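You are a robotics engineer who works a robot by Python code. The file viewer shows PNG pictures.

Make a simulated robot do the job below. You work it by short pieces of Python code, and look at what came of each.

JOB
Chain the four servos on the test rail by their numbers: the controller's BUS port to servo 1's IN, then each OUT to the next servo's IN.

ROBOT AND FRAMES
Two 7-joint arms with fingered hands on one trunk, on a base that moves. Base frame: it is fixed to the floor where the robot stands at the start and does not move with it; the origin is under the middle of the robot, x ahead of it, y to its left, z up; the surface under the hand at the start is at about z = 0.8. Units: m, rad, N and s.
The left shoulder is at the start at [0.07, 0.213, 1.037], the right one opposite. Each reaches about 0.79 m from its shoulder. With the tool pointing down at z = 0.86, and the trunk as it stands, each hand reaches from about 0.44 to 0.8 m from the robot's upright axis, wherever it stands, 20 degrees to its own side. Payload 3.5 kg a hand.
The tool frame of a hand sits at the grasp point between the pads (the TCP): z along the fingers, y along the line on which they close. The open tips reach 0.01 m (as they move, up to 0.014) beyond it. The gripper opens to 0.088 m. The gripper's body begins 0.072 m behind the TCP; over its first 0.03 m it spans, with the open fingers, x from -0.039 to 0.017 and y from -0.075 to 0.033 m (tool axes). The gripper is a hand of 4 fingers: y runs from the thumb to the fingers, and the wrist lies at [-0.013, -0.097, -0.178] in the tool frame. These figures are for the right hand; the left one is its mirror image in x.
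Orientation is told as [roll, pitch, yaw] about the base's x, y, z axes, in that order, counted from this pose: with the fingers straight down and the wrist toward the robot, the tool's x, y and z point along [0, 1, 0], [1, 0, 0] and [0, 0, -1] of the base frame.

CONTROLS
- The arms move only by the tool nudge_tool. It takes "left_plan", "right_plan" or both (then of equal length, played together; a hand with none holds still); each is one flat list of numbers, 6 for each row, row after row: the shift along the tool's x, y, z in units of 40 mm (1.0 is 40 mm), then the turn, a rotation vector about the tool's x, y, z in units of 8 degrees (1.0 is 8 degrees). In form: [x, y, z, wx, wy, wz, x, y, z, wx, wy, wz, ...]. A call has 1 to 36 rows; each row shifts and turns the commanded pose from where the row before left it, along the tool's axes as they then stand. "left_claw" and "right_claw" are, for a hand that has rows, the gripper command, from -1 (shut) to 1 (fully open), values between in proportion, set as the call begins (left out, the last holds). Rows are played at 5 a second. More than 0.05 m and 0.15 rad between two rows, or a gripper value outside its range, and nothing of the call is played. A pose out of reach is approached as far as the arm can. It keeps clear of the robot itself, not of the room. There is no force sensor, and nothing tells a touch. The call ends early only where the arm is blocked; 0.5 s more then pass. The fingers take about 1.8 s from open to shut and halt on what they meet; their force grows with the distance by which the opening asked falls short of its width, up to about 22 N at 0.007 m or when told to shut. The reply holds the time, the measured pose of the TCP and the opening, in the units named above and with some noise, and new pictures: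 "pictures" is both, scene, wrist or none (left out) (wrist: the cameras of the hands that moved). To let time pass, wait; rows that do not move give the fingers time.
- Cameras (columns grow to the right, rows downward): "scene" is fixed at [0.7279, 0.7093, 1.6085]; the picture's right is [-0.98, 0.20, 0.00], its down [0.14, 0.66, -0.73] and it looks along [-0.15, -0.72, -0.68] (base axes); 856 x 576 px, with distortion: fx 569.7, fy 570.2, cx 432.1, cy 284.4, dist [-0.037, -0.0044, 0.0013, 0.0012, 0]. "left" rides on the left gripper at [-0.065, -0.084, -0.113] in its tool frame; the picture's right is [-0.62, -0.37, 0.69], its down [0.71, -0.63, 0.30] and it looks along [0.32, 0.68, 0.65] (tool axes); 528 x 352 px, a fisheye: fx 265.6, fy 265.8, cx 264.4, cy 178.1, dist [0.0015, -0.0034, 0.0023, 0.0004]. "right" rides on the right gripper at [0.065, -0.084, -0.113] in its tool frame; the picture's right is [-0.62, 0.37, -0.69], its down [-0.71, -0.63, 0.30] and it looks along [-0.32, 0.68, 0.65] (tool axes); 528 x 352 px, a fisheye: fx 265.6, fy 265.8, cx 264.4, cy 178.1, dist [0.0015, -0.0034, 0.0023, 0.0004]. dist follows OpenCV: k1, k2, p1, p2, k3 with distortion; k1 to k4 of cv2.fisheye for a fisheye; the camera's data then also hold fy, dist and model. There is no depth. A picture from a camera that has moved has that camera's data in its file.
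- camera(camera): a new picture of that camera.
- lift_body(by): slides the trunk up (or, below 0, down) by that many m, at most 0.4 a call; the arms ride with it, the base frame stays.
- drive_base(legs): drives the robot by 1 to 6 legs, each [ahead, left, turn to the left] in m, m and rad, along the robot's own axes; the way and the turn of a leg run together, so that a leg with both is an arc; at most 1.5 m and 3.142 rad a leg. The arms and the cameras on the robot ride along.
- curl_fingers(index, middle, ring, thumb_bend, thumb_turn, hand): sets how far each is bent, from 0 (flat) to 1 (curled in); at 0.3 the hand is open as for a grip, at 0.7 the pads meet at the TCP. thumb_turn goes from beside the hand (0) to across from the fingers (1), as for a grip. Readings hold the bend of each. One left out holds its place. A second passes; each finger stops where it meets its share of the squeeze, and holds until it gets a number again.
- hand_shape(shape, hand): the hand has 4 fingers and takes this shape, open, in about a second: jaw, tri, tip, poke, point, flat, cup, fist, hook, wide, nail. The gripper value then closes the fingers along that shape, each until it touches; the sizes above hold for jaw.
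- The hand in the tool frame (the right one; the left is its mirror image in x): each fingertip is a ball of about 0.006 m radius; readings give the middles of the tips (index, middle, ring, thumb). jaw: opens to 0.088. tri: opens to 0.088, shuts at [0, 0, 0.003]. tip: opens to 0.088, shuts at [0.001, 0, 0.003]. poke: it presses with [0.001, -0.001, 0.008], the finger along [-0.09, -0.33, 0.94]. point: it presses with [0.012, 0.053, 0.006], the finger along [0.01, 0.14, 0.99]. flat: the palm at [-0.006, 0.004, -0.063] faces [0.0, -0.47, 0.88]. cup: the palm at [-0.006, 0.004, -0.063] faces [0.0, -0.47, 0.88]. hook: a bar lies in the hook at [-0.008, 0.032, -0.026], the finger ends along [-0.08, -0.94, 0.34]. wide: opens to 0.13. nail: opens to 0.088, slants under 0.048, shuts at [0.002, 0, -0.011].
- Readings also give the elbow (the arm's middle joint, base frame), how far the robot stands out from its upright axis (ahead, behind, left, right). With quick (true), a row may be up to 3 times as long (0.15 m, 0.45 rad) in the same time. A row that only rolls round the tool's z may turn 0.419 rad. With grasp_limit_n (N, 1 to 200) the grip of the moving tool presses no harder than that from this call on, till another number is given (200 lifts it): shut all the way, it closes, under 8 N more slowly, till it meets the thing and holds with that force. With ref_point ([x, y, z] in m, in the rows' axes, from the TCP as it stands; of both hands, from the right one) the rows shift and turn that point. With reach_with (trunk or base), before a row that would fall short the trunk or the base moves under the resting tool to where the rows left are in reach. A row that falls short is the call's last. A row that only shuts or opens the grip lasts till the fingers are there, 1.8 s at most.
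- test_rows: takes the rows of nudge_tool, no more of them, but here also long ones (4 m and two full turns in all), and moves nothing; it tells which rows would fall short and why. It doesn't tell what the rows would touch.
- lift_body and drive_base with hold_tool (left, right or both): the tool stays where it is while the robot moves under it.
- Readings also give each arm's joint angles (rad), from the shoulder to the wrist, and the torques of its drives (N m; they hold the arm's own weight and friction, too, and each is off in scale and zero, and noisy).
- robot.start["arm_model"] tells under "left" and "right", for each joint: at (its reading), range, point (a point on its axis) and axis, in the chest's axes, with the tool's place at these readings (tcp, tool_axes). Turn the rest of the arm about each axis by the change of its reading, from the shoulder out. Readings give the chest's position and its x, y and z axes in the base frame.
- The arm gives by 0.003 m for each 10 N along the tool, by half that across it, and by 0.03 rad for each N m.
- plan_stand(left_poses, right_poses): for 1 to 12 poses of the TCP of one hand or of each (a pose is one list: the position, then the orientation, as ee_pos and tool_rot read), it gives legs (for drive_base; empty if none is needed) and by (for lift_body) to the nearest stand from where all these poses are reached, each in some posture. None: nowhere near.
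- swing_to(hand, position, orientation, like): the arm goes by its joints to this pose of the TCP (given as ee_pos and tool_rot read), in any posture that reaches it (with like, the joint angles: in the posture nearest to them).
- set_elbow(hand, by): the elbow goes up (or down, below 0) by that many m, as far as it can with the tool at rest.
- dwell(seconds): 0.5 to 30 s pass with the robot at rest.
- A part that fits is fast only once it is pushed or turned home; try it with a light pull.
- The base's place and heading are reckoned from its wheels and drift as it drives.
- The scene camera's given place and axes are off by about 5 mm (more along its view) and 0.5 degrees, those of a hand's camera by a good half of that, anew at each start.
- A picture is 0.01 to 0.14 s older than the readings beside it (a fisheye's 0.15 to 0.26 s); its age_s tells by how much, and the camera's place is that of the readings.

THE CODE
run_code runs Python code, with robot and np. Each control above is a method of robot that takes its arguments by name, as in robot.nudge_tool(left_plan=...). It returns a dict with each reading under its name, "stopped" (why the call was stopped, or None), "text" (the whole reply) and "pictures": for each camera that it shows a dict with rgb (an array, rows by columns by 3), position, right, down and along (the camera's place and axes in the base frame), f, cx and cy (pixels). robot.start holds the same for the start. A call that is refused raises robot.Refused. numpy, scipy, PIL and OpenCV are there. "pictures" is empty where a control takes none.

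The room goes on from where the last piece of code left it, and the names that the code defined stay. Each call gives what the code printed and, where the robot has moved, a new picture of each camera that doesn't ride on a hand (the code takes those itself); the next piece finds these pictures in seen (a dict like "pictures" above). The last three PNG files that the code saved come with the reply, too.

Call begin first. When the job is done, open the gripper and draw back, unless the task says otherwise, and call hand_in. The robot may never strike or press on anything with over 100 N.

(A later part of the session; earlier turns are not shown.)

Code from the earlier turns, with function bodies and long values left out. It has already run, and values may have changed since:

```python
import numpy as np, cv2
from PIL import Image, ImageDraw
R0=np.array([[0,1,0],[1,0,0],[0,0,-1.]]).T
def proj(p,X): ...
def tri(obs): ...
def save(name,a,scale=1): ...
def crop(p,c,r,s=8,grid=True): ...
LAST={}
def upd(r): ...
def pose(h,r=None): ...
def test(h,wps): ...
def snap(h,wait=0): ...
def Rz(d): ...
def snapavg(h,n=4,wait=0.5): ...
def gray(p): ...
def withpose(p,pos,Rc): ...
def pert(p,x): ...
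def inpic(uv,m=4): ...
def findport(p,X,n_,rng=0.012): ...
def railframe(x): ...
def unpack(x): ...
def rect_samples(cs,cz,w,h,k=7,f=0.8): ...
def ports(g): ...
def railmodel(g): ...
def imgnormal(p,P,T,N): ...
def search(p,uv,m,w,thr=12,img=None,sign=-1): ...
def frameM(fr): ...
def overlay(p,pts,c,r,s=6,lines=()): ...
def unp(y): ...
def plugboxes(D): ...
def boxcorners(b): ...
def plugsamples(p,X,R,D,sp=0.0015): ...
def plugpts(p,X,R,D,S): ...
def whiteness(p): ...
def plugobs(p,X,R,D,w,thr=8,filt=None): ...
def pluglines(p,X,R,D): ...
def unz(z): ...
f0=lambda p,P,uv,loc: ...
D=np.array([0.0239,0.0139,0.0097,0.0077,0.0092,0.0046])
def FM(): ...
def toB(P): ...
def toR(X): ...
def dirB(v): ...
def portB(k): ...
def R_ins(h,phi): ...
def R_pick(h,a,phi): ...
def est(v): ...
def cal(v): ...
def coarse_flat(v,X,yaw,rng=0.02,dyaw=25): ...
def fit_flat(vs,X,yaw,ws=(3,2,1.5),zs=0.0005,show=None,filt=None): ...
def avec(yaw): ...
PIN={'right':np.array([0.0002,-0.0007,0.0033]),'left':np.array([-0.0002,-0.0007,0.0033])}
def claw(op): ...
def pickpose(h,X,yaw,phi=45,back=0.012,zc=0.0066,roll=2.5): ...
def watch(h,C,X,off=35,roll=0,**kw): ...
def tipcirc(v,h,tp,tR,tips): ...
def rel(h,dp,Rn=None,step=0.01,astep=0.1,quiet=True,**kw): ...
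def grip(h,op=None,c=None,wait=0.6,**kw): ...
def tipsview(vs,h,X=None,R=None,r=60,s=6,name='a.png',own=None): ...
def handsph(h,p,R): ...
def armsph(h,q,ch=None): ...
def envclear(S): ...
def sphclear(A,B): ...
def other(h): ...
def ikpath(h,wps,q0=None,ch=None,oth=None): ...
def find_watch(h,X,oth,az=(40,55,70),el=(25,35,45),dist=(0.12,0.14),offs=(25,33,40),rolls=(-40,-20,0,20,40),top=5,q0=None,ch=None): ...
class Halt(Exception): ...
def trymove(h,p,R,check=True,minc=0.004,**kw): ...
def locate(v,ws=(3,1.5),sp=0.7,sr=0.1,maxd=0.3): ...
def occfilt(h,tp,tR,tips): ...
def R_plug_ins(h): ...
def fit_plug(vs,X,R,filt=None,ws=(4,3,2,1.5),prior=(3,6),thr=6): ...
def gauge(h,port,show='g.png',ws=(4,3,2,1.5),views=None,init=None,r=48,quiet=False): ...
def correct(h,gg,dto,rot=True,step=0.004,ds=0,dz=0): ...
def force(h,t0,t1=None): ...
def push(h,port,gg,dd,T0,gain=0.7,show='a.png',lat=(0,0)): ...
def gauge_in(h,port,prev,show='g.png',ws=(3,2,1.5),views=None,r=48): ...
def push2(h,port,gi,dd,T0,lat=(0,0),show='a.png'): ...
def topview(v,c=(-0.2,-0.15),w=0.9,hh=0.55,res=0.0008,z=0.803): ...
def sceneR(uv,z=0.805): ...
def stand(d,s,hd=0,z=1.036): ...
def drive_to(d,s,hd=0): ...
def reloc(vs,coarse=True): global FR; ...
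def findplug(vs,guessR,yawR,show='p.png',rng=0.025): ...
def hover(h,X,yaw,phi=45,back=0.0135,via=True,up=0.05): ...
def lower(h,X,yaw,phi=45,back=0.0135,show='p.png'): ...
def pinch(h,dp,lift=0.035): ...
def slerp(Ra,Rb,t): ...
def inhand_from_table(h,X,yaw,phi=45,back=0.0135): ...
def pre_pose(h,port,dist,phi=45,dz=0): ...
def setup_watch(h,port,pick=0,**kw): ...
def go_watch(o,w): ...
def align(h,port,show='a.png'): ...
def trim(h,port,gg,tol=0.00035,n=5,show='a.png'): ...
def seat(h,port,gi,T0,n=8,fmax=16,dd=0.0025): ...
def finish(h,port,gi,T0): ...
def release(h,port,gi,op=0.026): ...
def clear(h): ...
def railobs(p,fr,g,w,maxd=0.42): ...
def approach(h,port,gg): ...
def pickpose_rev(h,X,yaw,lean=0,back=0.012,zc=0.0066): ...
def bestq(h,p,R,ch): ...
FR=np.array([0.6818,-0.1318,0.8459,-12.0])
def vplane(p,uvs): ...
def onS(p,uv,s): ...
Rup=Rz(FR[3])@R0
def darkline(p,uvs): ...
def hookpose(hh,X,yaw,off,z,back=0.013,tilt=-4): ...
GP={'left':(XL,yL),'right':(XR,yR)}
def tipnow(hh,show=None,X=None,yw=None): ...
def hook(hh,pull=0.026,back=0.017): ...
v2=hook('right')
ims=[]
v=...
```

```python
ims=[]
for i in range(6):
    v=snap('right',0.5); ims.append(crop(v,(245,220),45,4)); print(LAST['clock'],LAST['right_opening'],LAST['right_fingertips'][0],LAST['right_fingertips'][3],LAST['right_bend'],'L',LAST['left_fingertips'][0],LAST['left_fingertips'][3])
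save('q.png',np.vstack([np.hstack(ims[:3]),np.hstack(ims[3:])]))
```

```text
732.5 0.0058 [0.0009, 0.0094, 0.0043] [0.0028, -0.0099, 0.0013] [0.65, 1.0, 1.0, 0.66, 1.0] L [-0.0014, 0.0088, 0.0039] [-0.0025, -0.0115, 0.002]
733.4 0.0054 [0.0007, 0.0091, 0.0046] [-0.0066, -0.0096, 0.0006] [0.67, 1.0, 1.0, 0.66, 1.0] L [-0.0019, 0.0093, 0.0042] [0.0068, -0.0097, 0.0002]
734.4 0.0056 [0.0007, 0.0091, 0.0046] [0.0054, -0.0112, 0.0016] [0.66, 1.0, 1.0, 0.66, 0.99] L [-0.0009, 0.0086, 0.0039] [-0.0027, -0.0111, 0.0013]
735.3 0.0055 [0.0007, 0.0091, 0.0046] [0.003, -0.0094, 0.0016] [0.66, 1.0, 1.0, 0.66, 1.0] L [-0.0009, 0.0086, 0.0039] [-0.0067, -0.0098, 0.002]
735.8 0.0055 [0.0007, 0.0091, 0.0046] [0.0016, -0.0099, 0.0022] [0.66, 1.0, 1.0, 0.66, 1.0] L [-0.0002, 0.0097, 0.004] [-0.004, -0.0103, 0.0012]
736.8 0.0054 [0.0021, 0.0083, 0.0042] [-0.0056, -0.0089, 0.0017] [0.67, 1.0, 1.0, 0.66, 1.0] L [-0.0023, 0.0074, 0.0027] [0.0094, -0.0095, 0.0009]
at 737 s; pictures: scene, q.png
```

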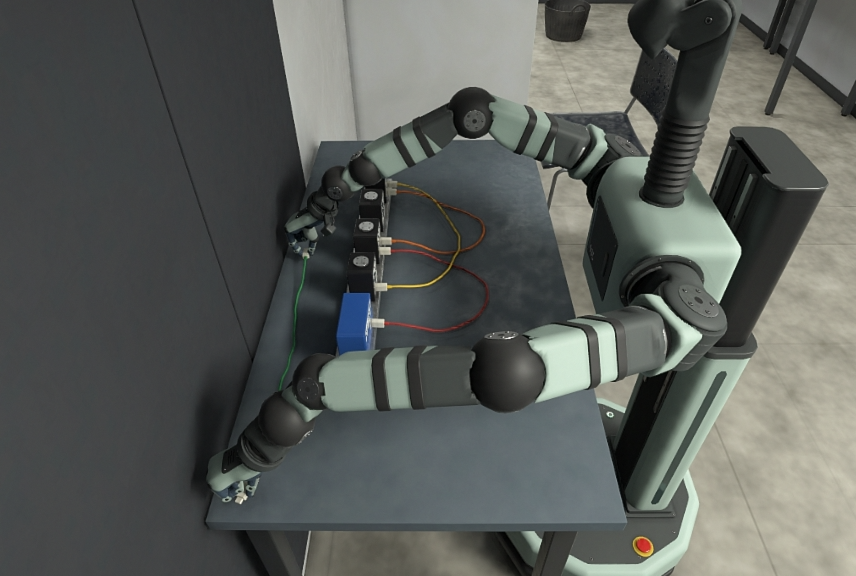

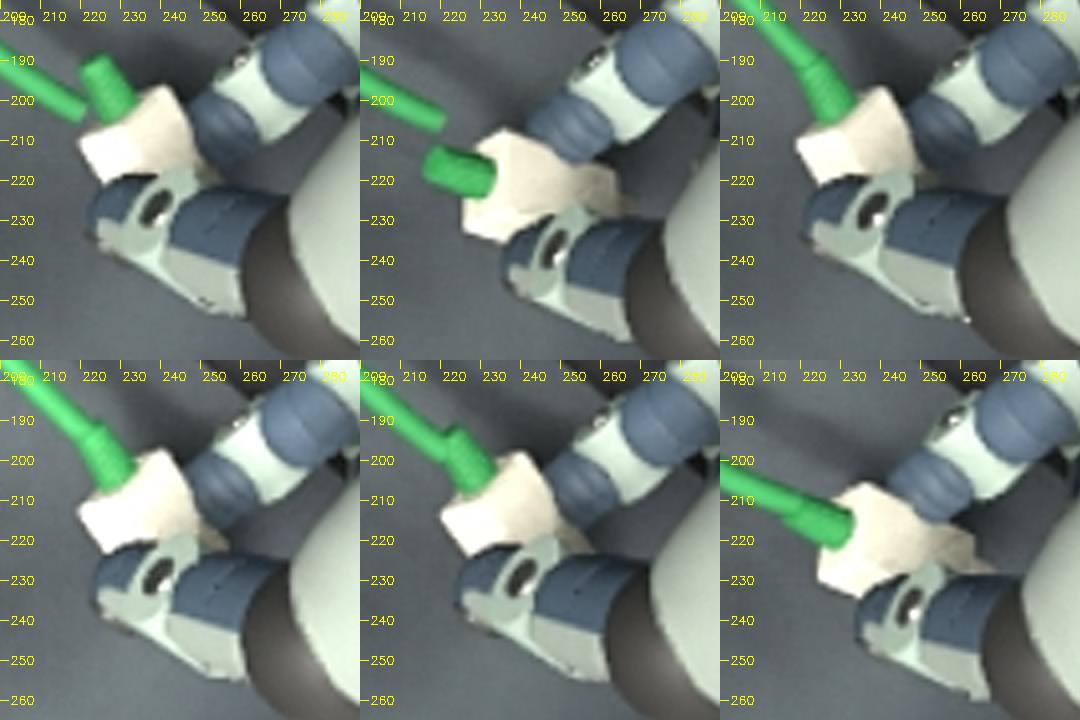

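```python
z=[0.0]*6
r=upd(robot.nudge_tool(left_plan=z*2,right_plan=z*2,left_claw=-1,right_claw=-1,grasp_limit_n=5))
ims=[]
for i in range(4):
    v=snap('right',0.5); ims.append(crop(v,(245,220),45,4)); print(LAST['clock'],LAST['right_opening'],LAST['right_fingertips'][0],LAST['right_fingertips'][3],'L',LAST['left_opening'],LAST['left_fingertips'][0],LAST['left_fingertips'][3])
im2=[crop(snap('left'),(283,220),45,4) for i in range(4)]
save('q.png',np.vstack([np.hstack(ims),np.hstack(im2)]))
```

```text
742.2 0.0071 [0.0002, 0.0107, 0.0039] [-0.0006, -0.0122, 0.0022] L 0.0001 [-0.0018, -0.0012, 0.0018] [-0.0118, 0.0041, 0.0007]
742.8 0.0069 [0.0002, 0.0107, 0.0039] [-0.0002, -0.0113, 0.0032] L 0.0001 [-0.0021, 0.0003, 0.0032] [-0.0103, 0.0008, 0.0008]
743.6 0.0069 [0.0002, 0.0107, 0.0039] [-0.0002, -0.0113, 0.0032] L 0.0001 [-0.002, 0.0003, 0.0016] [-0.0097, 0.0029, -0.0009]
744.1 0.0069 [0.0002, 0.0107, 0.0039] [-0.0002, -0.0113, 0.0032] L 0.0001 [-0.002, 0.0003, 0.0016] [-0.0097, 0.0029, -0.0009]
at 744 s; pictures: scene, q.png
```

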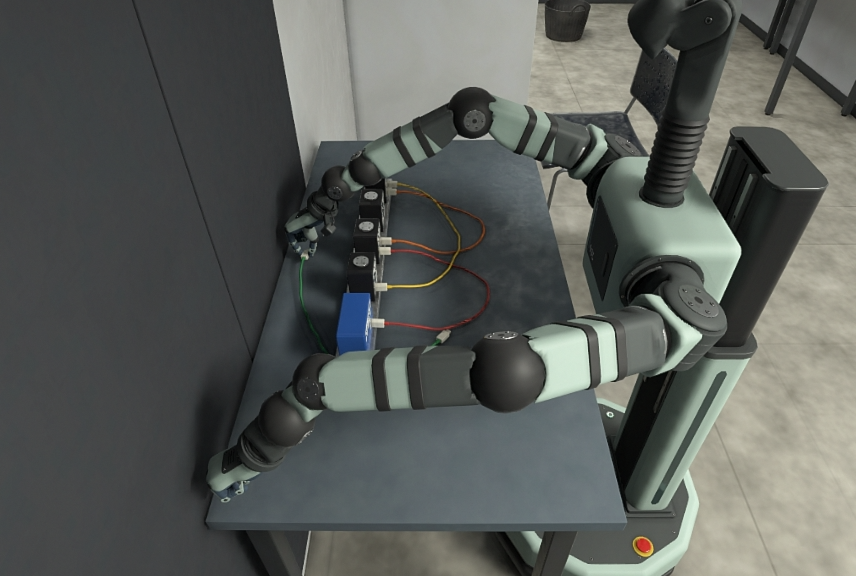

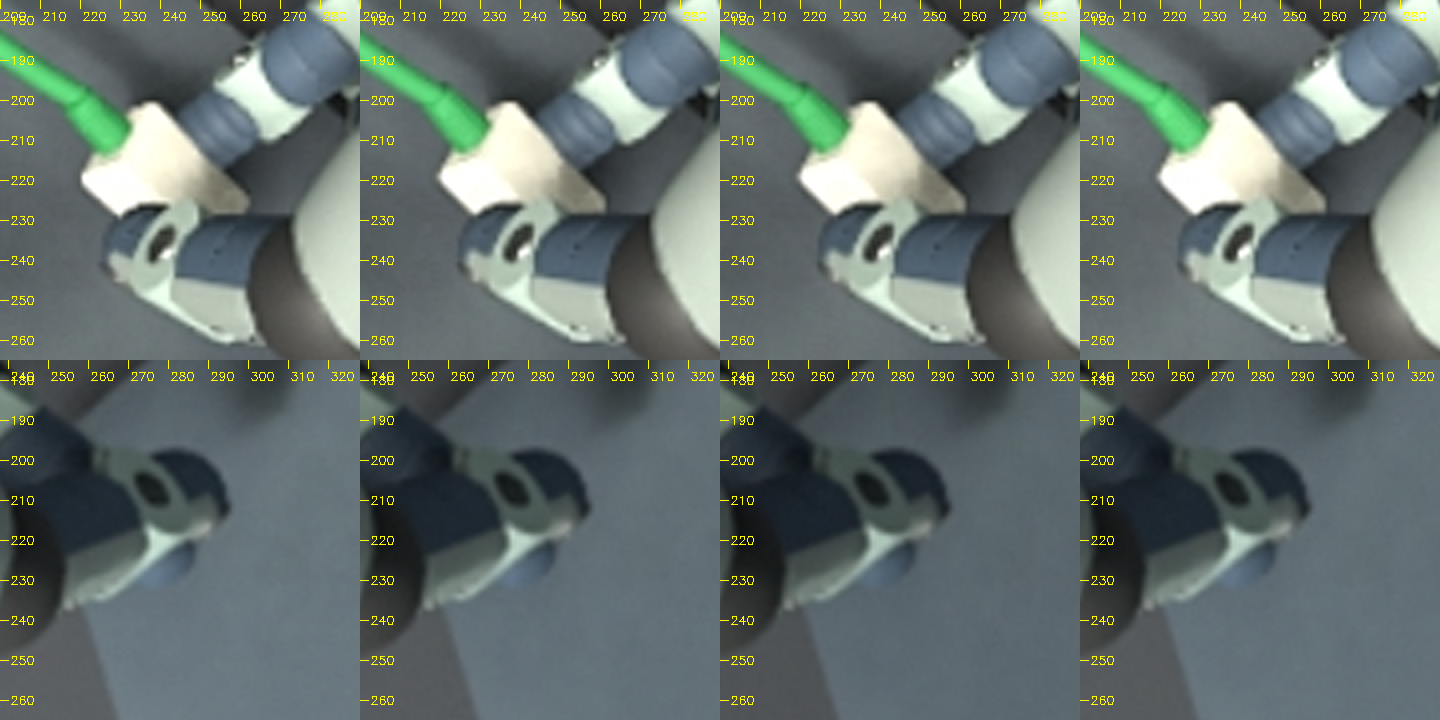

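```python
rel('left',dirB([-0.02,0,0.12]),step=0.02)
grip('left',0.024)
trymove('left',toB([-0.03,0.40,1.0]),Rup)
c=snapavg('left',3); a=snapavg('right',3,0); save('a.png',np.hstack([a['rgb'],c['rgb']]),1.5)
print(LAST['right_opening'],LAST['right_fingertips'])
```

```text
left at [0.7306 0.2727 1.0013] err mm [-4.2  1.5  1.3] deg [ 0.1 -0.1  0.2] open 0.0253 t 749.7
0.0068 [[0.0002, 0.0107, 0.0039], [-0.0071, -0.0019, -0.0471], [-0.0207, -0.0037, -0.0541], [0.002, -0.0118, 0.004]]
at 750 s; pictures: scene, a.png
```

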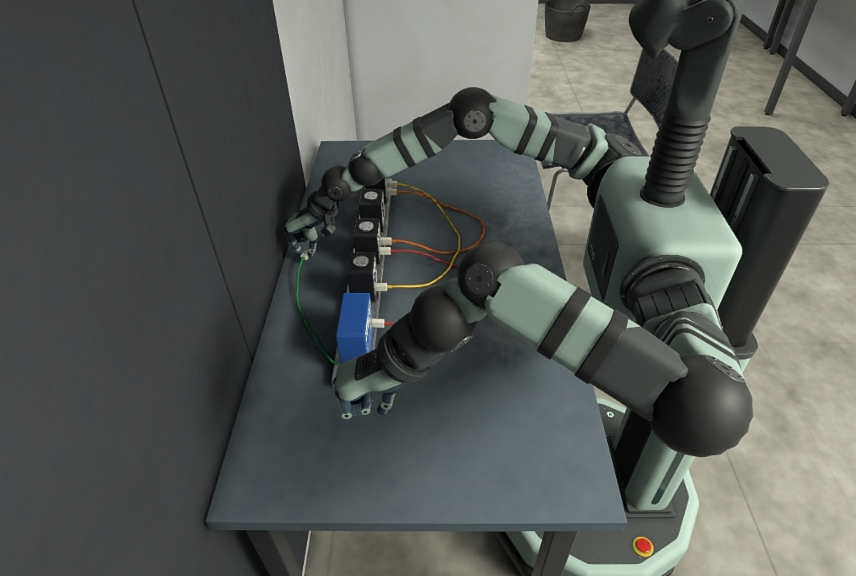

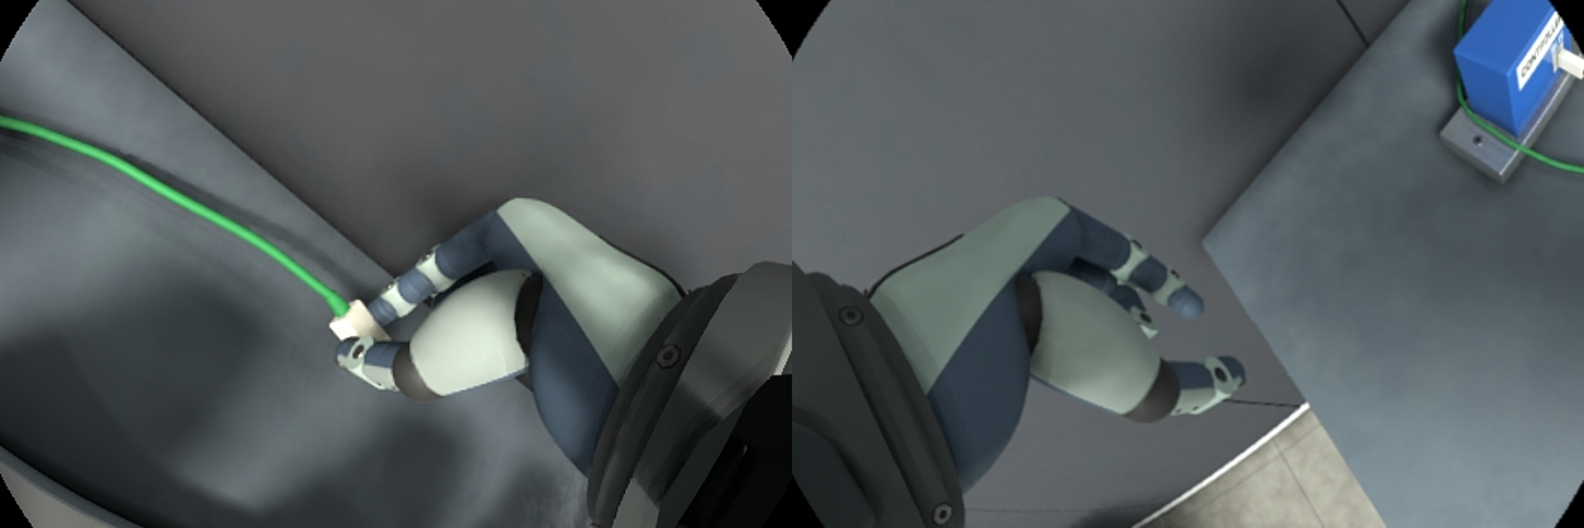

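```python
for yaw in (-40,-55):
    R=Rz(FR[3]+yaw)@R0; p=toB([-0.03,0.26,1.0]); print(test('left',[(p,R)])[:80],ikpath('left',[(p,R)]))
trymove('left',toB([-0.03,0.26,1.0]),Rz(FR[3]-50)@R0)
c=snapavg('left',3); save('a.png',c['rgb'],2.5)
```

```text
every row is in reach
left fingertips at the last pose, as now bent (base frame) (array([ 2.4897,  0.8433,  1.0084,  1.8099,  0.9182, -0.4088, -1.1281]), np.float64(1.7472963793714035e-05), np.float64(0.30556958023173086), np.float64(0.11600178503158677), np.float64(0.27690155385164283))
every row is in reach
left fingertips at the last pose, as now bent (base frame) (array([ 2.4563,  0.8326,  0.9905,  1.7081,  0.8659, -0.5932, -1.3981]), np.float64(1.3388946889276705e-05), np.float64(0.2922046971086163), np.float64(0.11600318227956007), np.float64(0.27573487478013065))
left at [0.7055 0.133  1.0002] err mm [-0.4 -1.2  0.2] deg [ 0.1  0.1 -0.4] open 0.0253 t 752.4
at 753 s; pictures: scene, a.png
```

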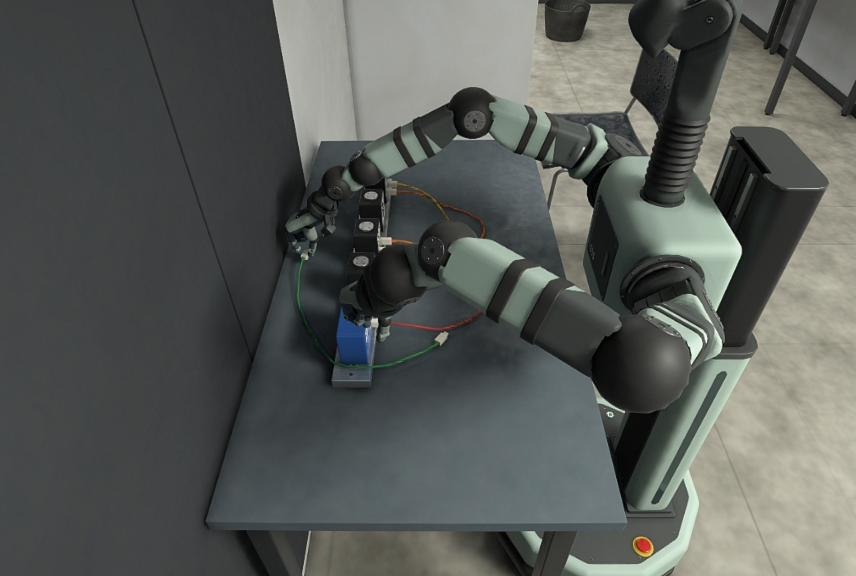

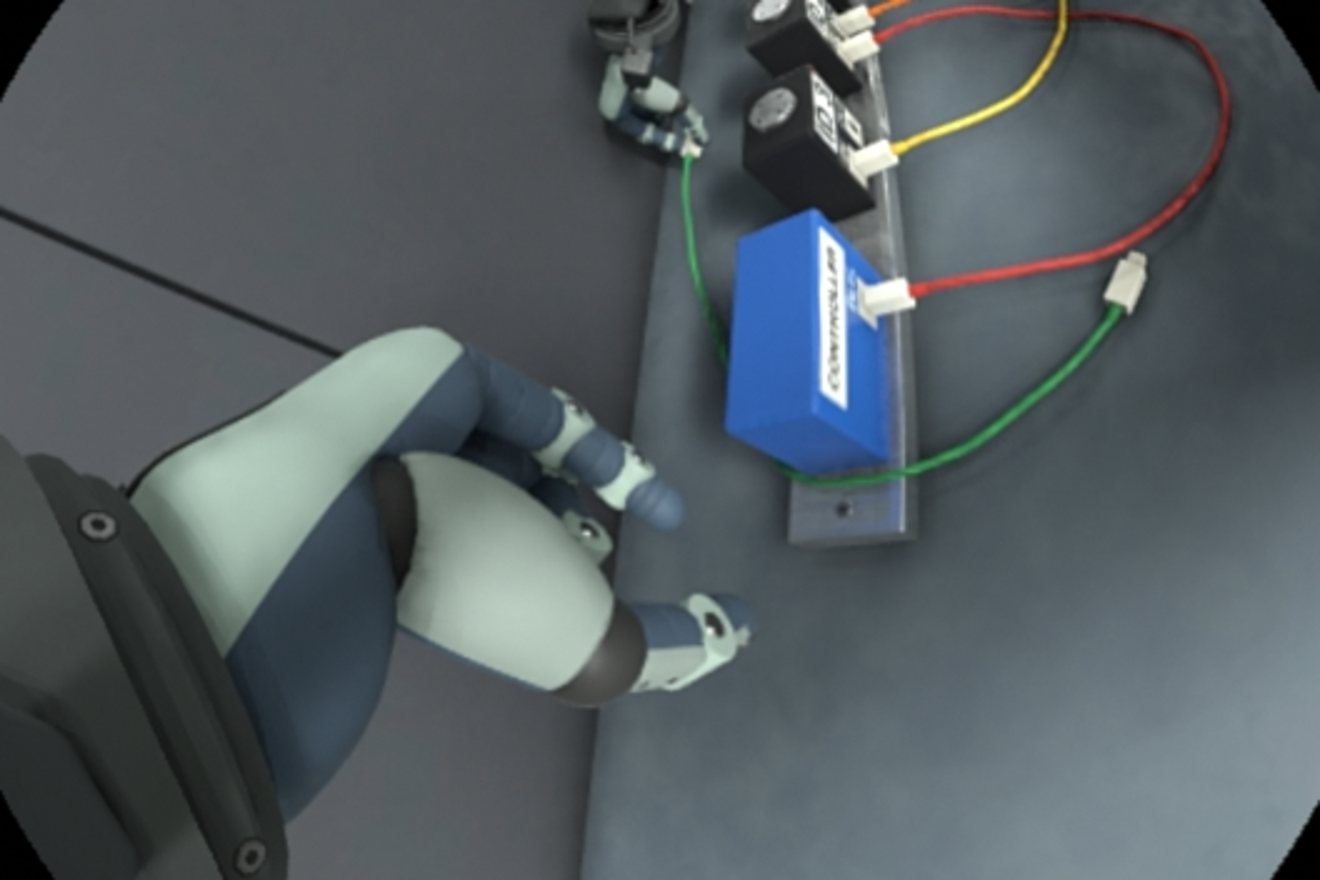

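```python
trymove('left',toB([-0.03,0.42,1.03]),Rz(FR[3]-30)@R0)
Rr=pose('right')[1]
wps=[(toB([0.15,-0.11,0.93]),Rr),(toB([0.11,-0.03,1.04]),Rup),(toB([0.03,0.06,1.11]),Rup)]
print(test('right',wps)[:200],ikpath('right',wps))
for p,R in wps[:2]: trymove('right',p,R,step=0.012,astep=0.05); print(LAST['right_fingertips'][0],LAST['right_fingertips'][3])
c=snapavg('left',2); a=snapavg('right',2,0); save('a.png',np.hstack([a['rgb'],c['rgb']]),1.5)
```

```text
left at [0.7422 0.2902 1.0258] err mm [ 3.3 -0.5 -4.2] deg [0.2 0.1 0.1] open 0.0253 t 754.8
every row is in reach
right fingertips at the last pose, as now bent (base frame): [[0.733, -0.076, 1.107], [0.719, -0.08, 1.159], [0.714, -0.093, 1.165], [0.711, -0.07, 1.108]] (array([ 2.7684, -0.2375,  0.4133,  1.2471,  0.3398, -0.8409,  0.1505]), np.float64(1.9038473814727758e-05), np.float64(0.16388077246308702), np.float64(0.02953821883181083), np.float64(0.2541885815376466))
right at [ 0.8065 -0.2633  0.9307] err mm [0.9 1.7 0.7] deg [0. 0. 0.] open 0.008 t 757.0
[0.0002, 0.0107, 0.0039] [0.0, -0.0132, 0.0023]
right at [ 0.7831 -0.1795  1.0396] err mm [ 0.1 -1.  -0.4] deg [-0.2 -0.5 -0.1] open 0.0081 t 760.3
[0.0002, 0.0107, 0.0039] [0.0, -0.0132, 0.0023]
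at 761 s; pictures: scene, a.png
```

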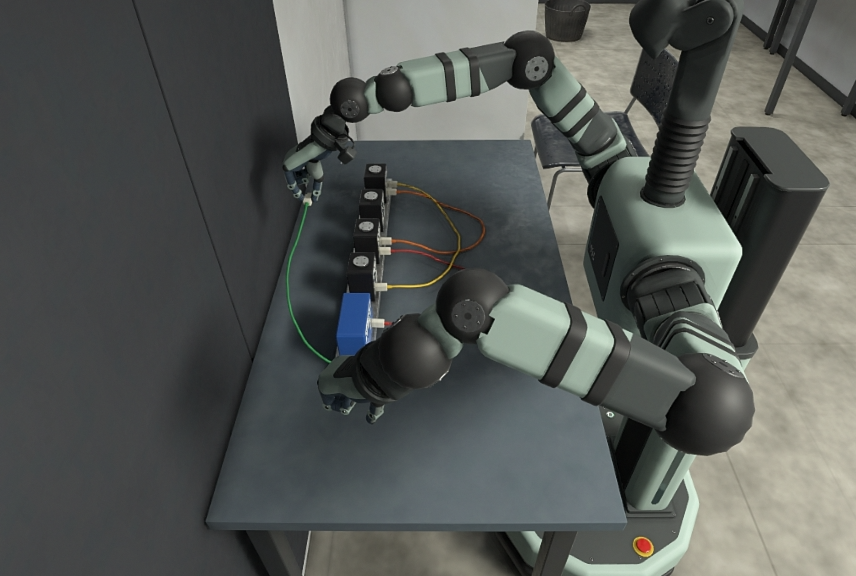

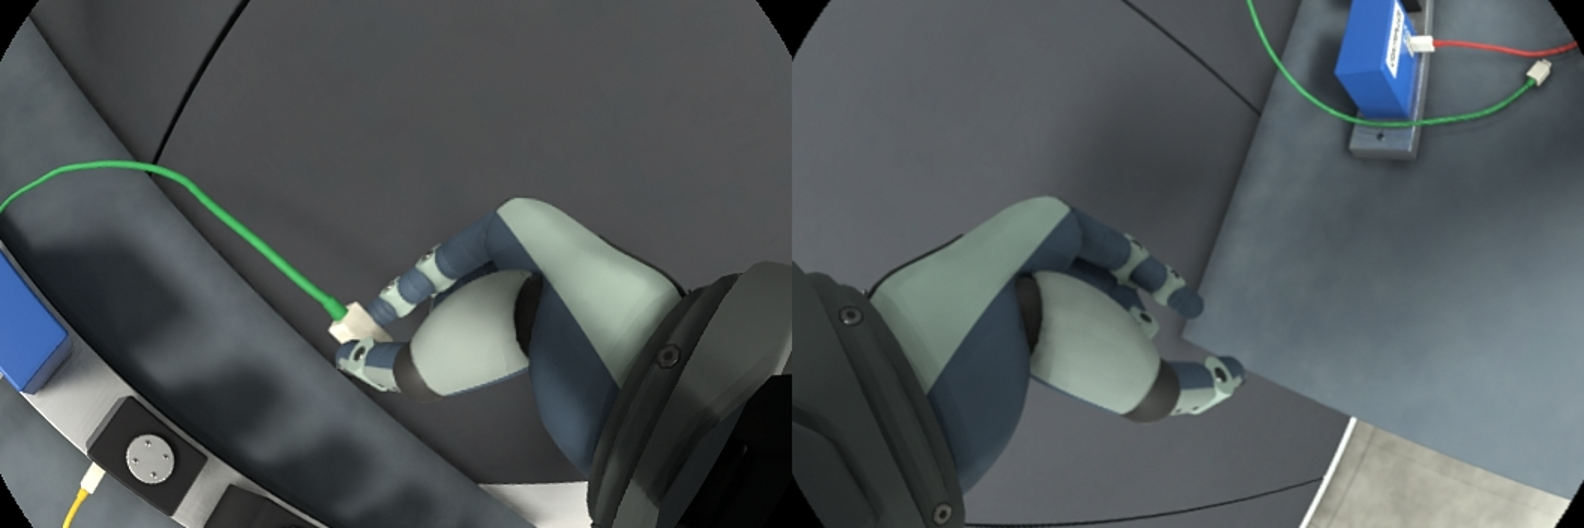

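```python
trymove('right',*wps[2],step=0.012,astep=0.05)
r=upd(robot.lift_body(by=0.05)); print(r['stopped'])
c=snap('left',0.5)
r=upd(robot.drive_base(legs=[[-0.10,0,0],[-0.11,0.10,0]])); x,y,t=r['robot x, y, heading']; print(r['stopped'],toR([x,y,0]),toR(r['right_ee_pos']),toR(r['left_ee_pos']),r['right_opening'])
c2=snapavg('left',2); a=snapavg('right',2,0); save('a.png',np.hstack([c['rgb'],c2['rgb'],a['rgb']]),1.1)
```

```text
right at [ 0.721  -0.0756  1.1126] err mm [-2.3 -1.7  2.6] deg [ 0.3 -0.1  0.4] open 0.0094 t 764.3
None
None [-0.746   0.1743  0.    ] [-0.179   0.1595  1.1613] [-0.2359  0.5223  1.0765] 0.0095
at 771 s; pictures: scene, a.png
```

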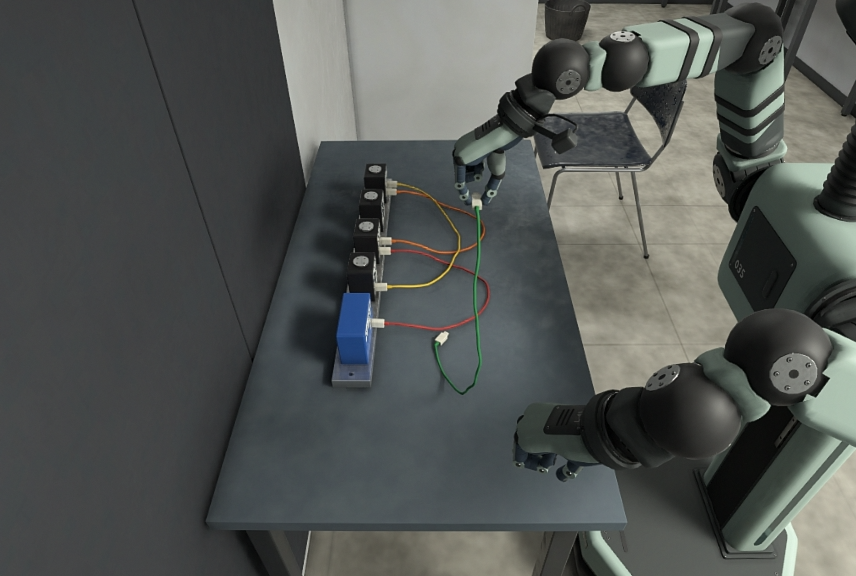

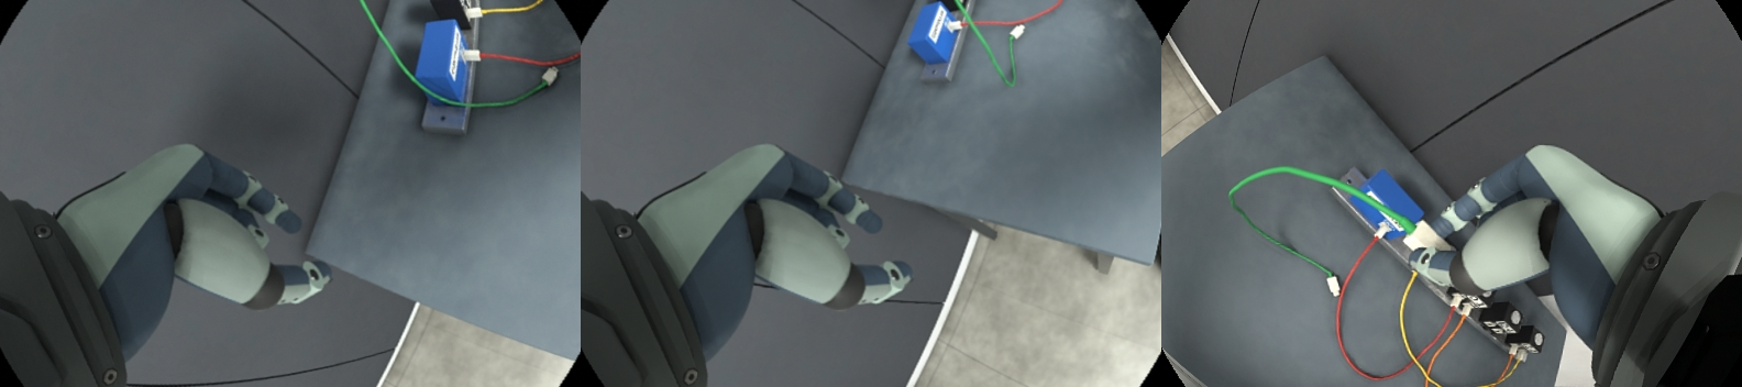

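```python
print(LAST['right_fingertips'],LAST['trunk travel left (down, up)'])
a0=a
r=grip('right',c=-1,grasp_limit_n=9); print(r['right_opening'],r['right_fingertips'])
a1=snap('right',0.5)
r=upd(robot.lift_body(by=0.09)); c1=snap('left',0.5)
r=upd(robot.lift_body(by=0.09)); print(r['stopped'],toR(r['right_ee_pos']),r['right_opening'],r['trunk travel left (down, up)'])
c2=snap('left',1.0); a2=snap('right')
save('a.png',np.hstack([c1['rgb'],c2['rgb'],a2['rgb']]),1.1); save('q.png',np.hstack([crop(v,(245,220),45,4) for v in (a0,a1,a2)]))
```

```text
[[0.0013, 0.01, 0.003], [-0.0071, -0.0019, -0.0471], [-0.0207, -0.0037, -0.0541], [0.0005, -0.0119, 0.0033]] [-0.648, 0.192]
0.0085 [[0.0007, 0.0103, 0.0037], [-0.0074, -0.0017, -0.049], [-0.0211, -0.0029, -0.0546], [0.001, -0.0113, 0.0014]]
None [-0.1797  0.1618  1.3419] 0.0078 [-0.828, 0.012]
at 784 s; pictures: scene, a.png, q.png
```

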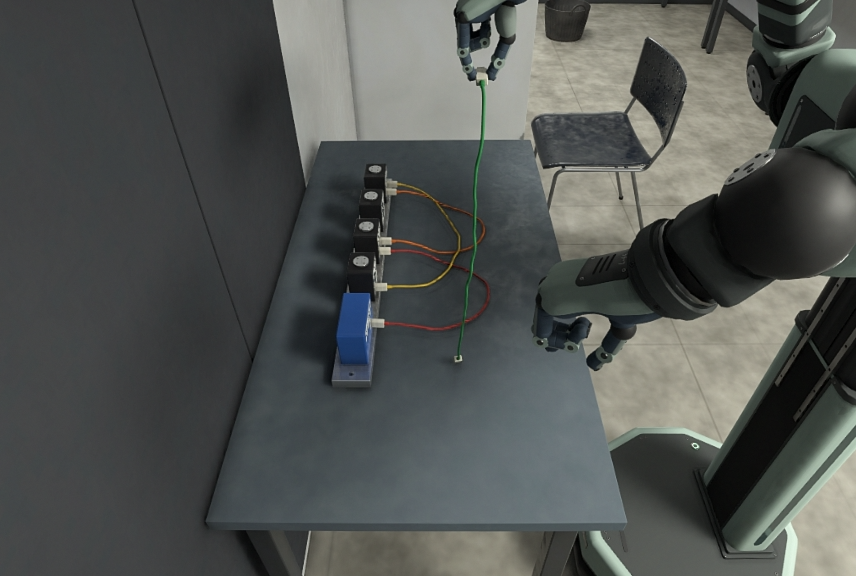

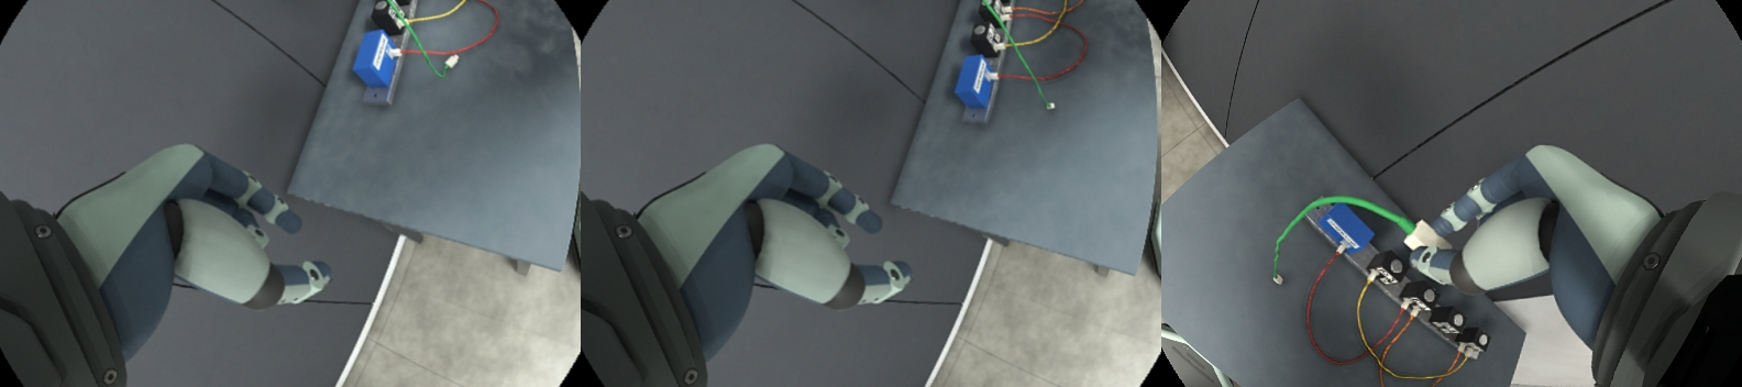

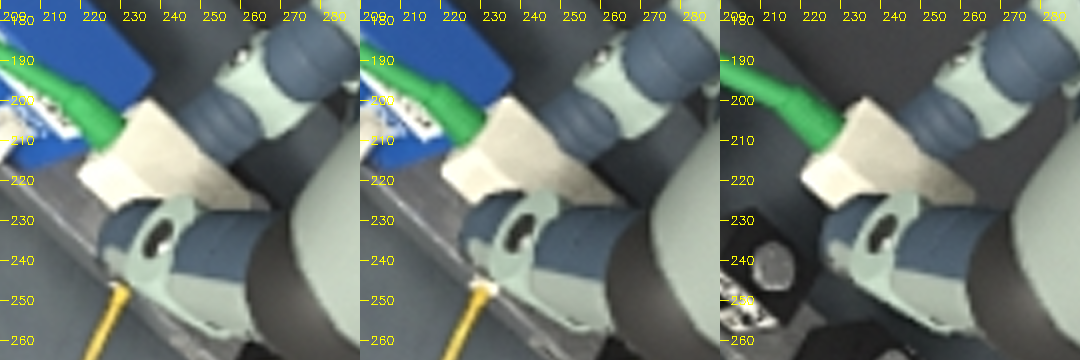

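```python
sc=snap('scene'); X,e=tri([(sc,(458,358)),(cal(c2),((1050-581)/1.1,105/1.1)),(cal(a2),((1277-1162)/1.1,279/1.1))]); print('loose',toR(X),e)
rel('right',[0,0,0.03],step=0.006)
r=upd(robot.drive_base(legs=[[-0.06,0.07,0]])); x,y,t=r['robot x, y, heading']; print(r['stopped'],toR([x,y,0]),toR(r['right_ee_pos']))
trymove('right',toB([-0.295,0.23,1.37]),Rup,step=0.006)
upd(robot.dwell(seconds=2))
wps=[(toB([-0.295,0.21,1.33]),Rup),(toB([-0.295,0.09,1.25]),Rup),(toB([-0.298,-0.05,1.14]),Rup),(toB([-0.30,-0.16,1.0]),Rup)]
print(test('right',wps)[:200],ikpath('right',wps))
c2=snap('left'); a2=snap('right'); save('a.png',np.hstack([c2['rgb'],a2['rgb']]),1.5)
```

```text
loose [-0.1647  0.1667  0.8266] [array([-2.4, -2.4]), array([1.6, 1.2]), array([-0.7, -0.3])]
None [-0.8038  0.2432  0.    ] [-0.2402  0.2353  1.3728]
right at [0.4414 0.1586 1.369 ] err mm [ 1. -1. -1.] deg [0.1 0.1 0. ] open 0.0077 t 794.2
every row is in reach
right fingertips at the last pose, as now bent (base frame): [[0.365, -0.223, 0.997], [0.352, -0.227, 1.05], [0.348, -0.241, 1.056], [0.345, -0.218, 0.999]] (array([ 2.4483,  0.7653, -0.1265,  1.8165,  0.0299,  0.0742, -0.7754]), np.float64(3.631149224754323e-05), np.float64(0.036078880286283255), np.float64(0.18400378991203548), np.float64(0.26549190612322665))
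at 797 s; pictures: scene, a.png
```

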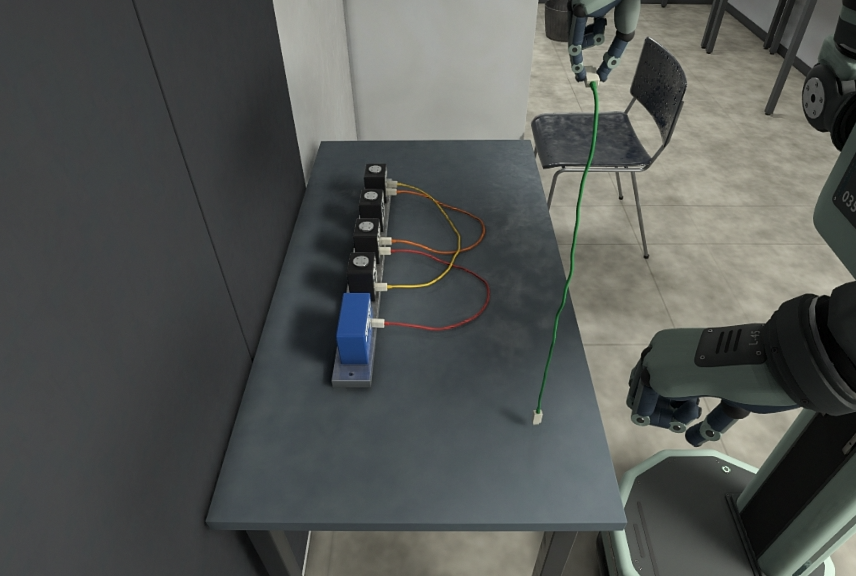

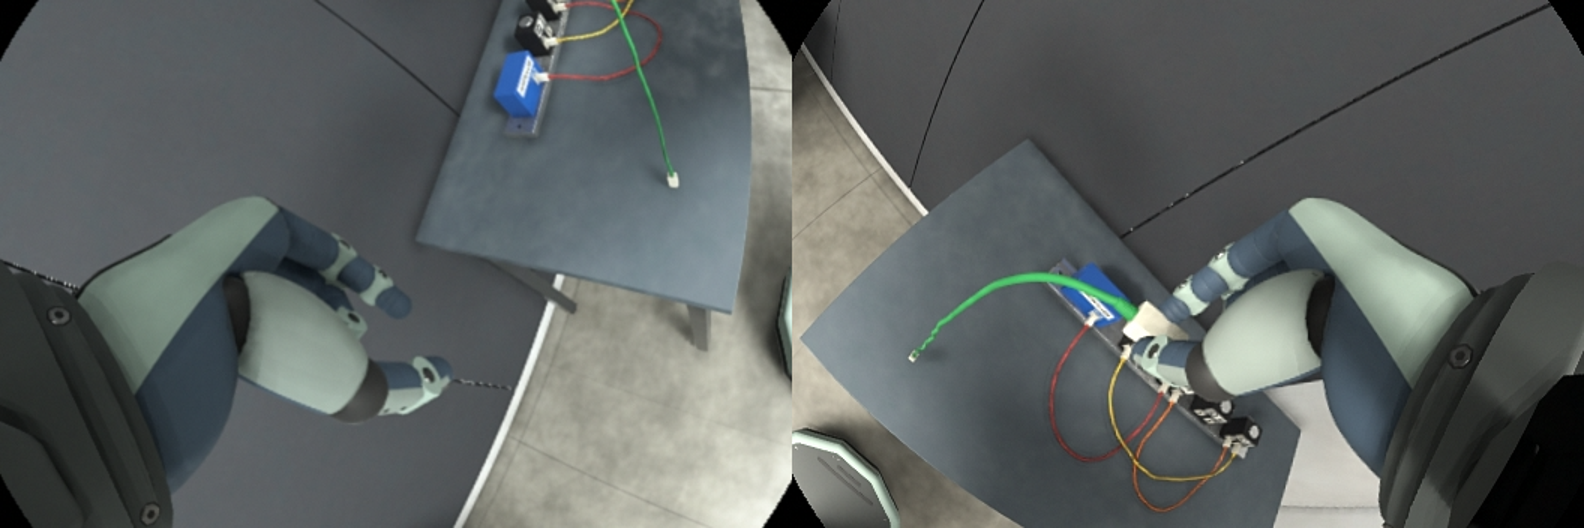

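```python
ims=[]
for i,(p,R) in enumerate(wps[:3]):
    trymove('right',p,R,step=0.008 if i==0 else 0.012); ims.append(snap('scene')['rgb'][120:540,380:660])
r=upd(robot.lift_body(by=-0.23,hold_tool='right')); print(r['stopped'],toR(r['right_ee_pos']),toR(r['left_ee_pos']),r['right_joint angles'],r['chest position'])
ims.append(snap('scene')['rgb'][120:540,380:660]); save('a.png',np.hstack(ims),1.4)
wp2=[(toB([-0.30,-0.16,1.0]),Rup),(toB([-0.30,-0.235,0.875]),Rup),(toB([-0.30,-0.275,0.82]),Rup)]
print(test('right',wp2)[:200],ikpath('right',wp2))
```

```text
right at [0.4365 0.1406 1.3305] err mm [0.2 0.6 0.5] deg [-0.  -0.3  0. ] open 0.0077 t 802.5
right at [0.4105 0.0215 1.2497] err mm [-1.  -1.1 -0.3] deg [-0.1  0.3  0. ] open 0.0087 t 806.2
right at [ 0.3817 -0.1128  1.142 ] err mm [2.1 1.  2. ] deg [-0.2 -0.2 -0.1] open 0.0087 t 811.0
None [-0.2945 -0.049   1.1433] [-0.2978  0.5963  1.026 ] [2.965, 0.492, 0.461, 1.499, 0.911, -0.686, -0.705] [-0.0528, 0.2824, 1.0361]
every row is in reach
right fingertips at the last pose, as now bent (base frame): [[0.34, -0.333, 0.812], [0.327, -0.339, 0.865], [0.323, -0.352, 0.871], [0.32, -0.329, 0.813]] (array([ 2.5747,  1.1806,  0.1714,  1.4638,  0.5119, -0.2331, -1.2611]), np.float64(5.943956835194608e-05), np.float64(0.030544457511294976), np.float64(0.003981445353928761), np.float64(0.5405835921411799))
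at 816 s; pictures: scene, a.png
```

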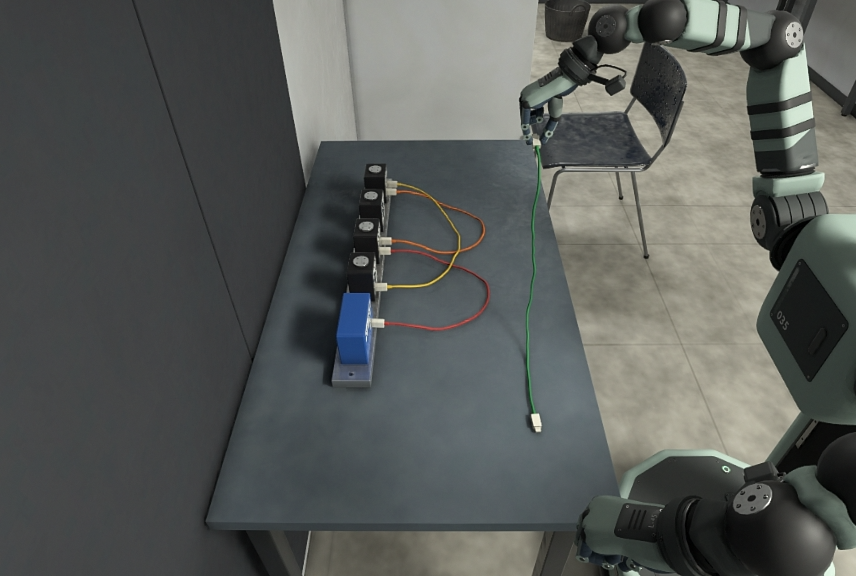

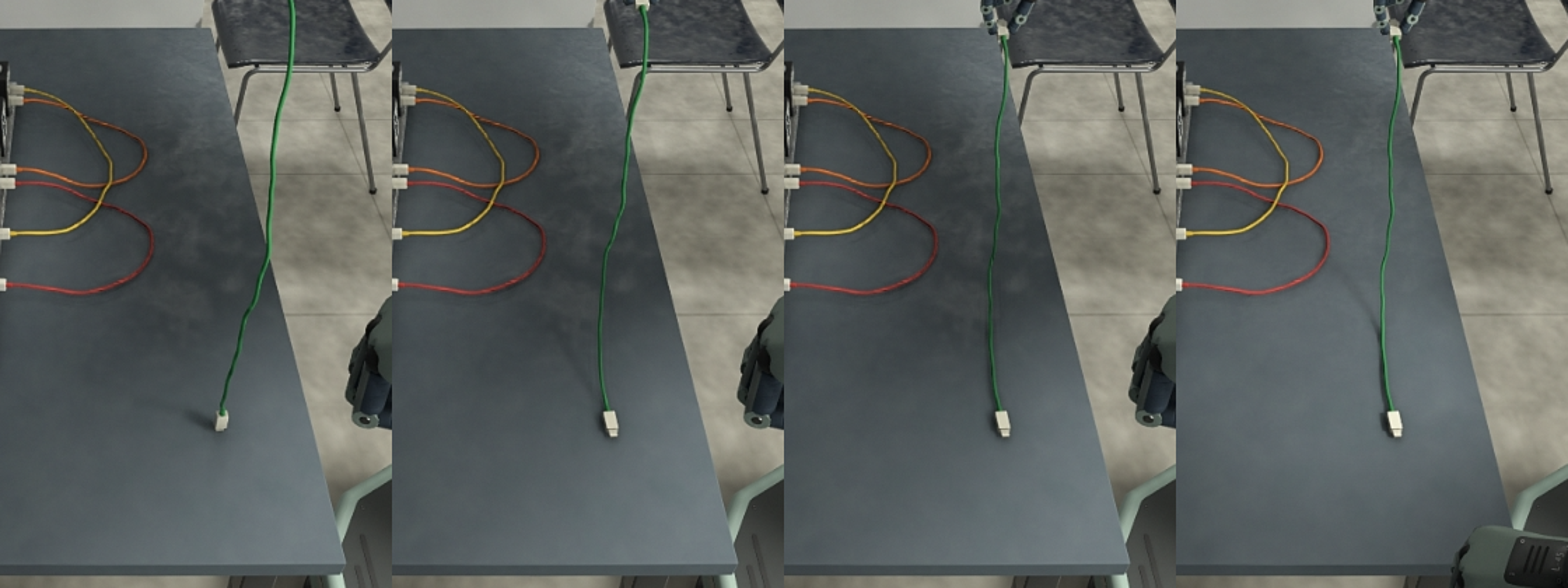

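```python
wp2=[(toB([-0.30,-0.15,1.0]),Rup),(toB([-0.30,-0.215,0.875]),Rup),(toB([-0.30,-0.25,0.826]),Rup)]
for p,R in wp2: trymove('right',p,R,step=0.012)
a=snapavg('right',3); tp,tR=est(a); print(toR(tp),a['tips'])
X0=tp+tR@(PIN['right']+np.array([-0.012,0,0.0018])); R0p=Rz(FR[3]-90)
save('q.png',overlay(cal(a),[],(245,220),50,7,[(pluglines(cal(a),X0,R0p,D),(0,255,0))]))
```

```text
right at [ 0.3559 -0.2116  0.9956] err mm [-1.1 -0.4 -4.4] deg [ 0.3  0.1 -0.2] open 0.0057 t 819.5
right at [ 0.3439 -0.2756  0.8774] err mm [ 0.3 -0.8  2.4] deg [ 0.3  0.1 -0.1] open 0.0057 t 822.7
right at [ 0.3358 -0.3084  0.8235] err mm [-0.6  0.7 -2.5] deg [-0.1  0.1  0. ] open 0.0057 t 824.4
[-0.3006 -0.2495  0.8239] [[0.0008, 0.0099, 0.0039], [-0.0074, -0.0017, -0.049], [-0.0211, -0.0029, -0.0546], [0.0006, -0.0112, 0.0033]]
at 825 s; pictures: scene, q.png
```

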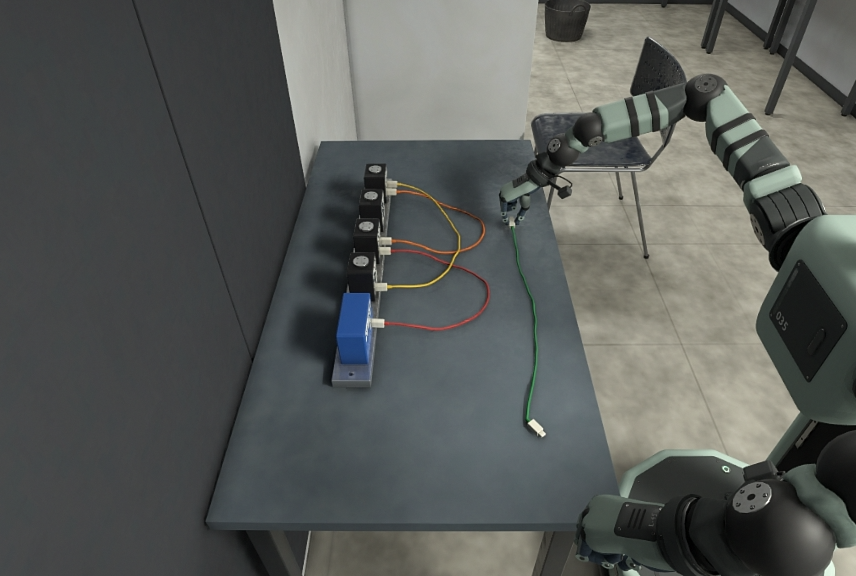

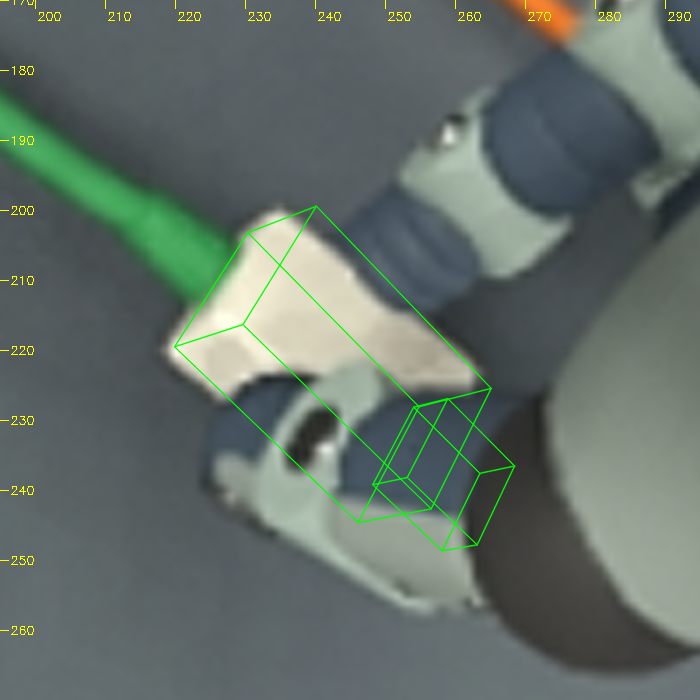

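```python
rel('right',dirB([0.005,-0.042,-0.003]),step=0.005)
a=snapavg('right',3); tp,tR=est(a); t0=LAST['right_joint torques']
rel('right',[0,0,0.8118-tp[2]],step=0.002); a=snapavg('right',2); print(toR(est(a)[0]),force('right',t0))
grip('right',0.026); a1=snap('right',0.5)
rel('right',[0,0,0.06],step=0.01); a2=snapavg('right',3)
save('q.png',np.hstack([crop(v,(230,230),60,4) for v in (a,a1,a2)]))
```

```text
[-0.2946 -0.2918  0.8127] [ 0.3  0.1 -1.3]
at 835 s; pictures: scene, q.png
```

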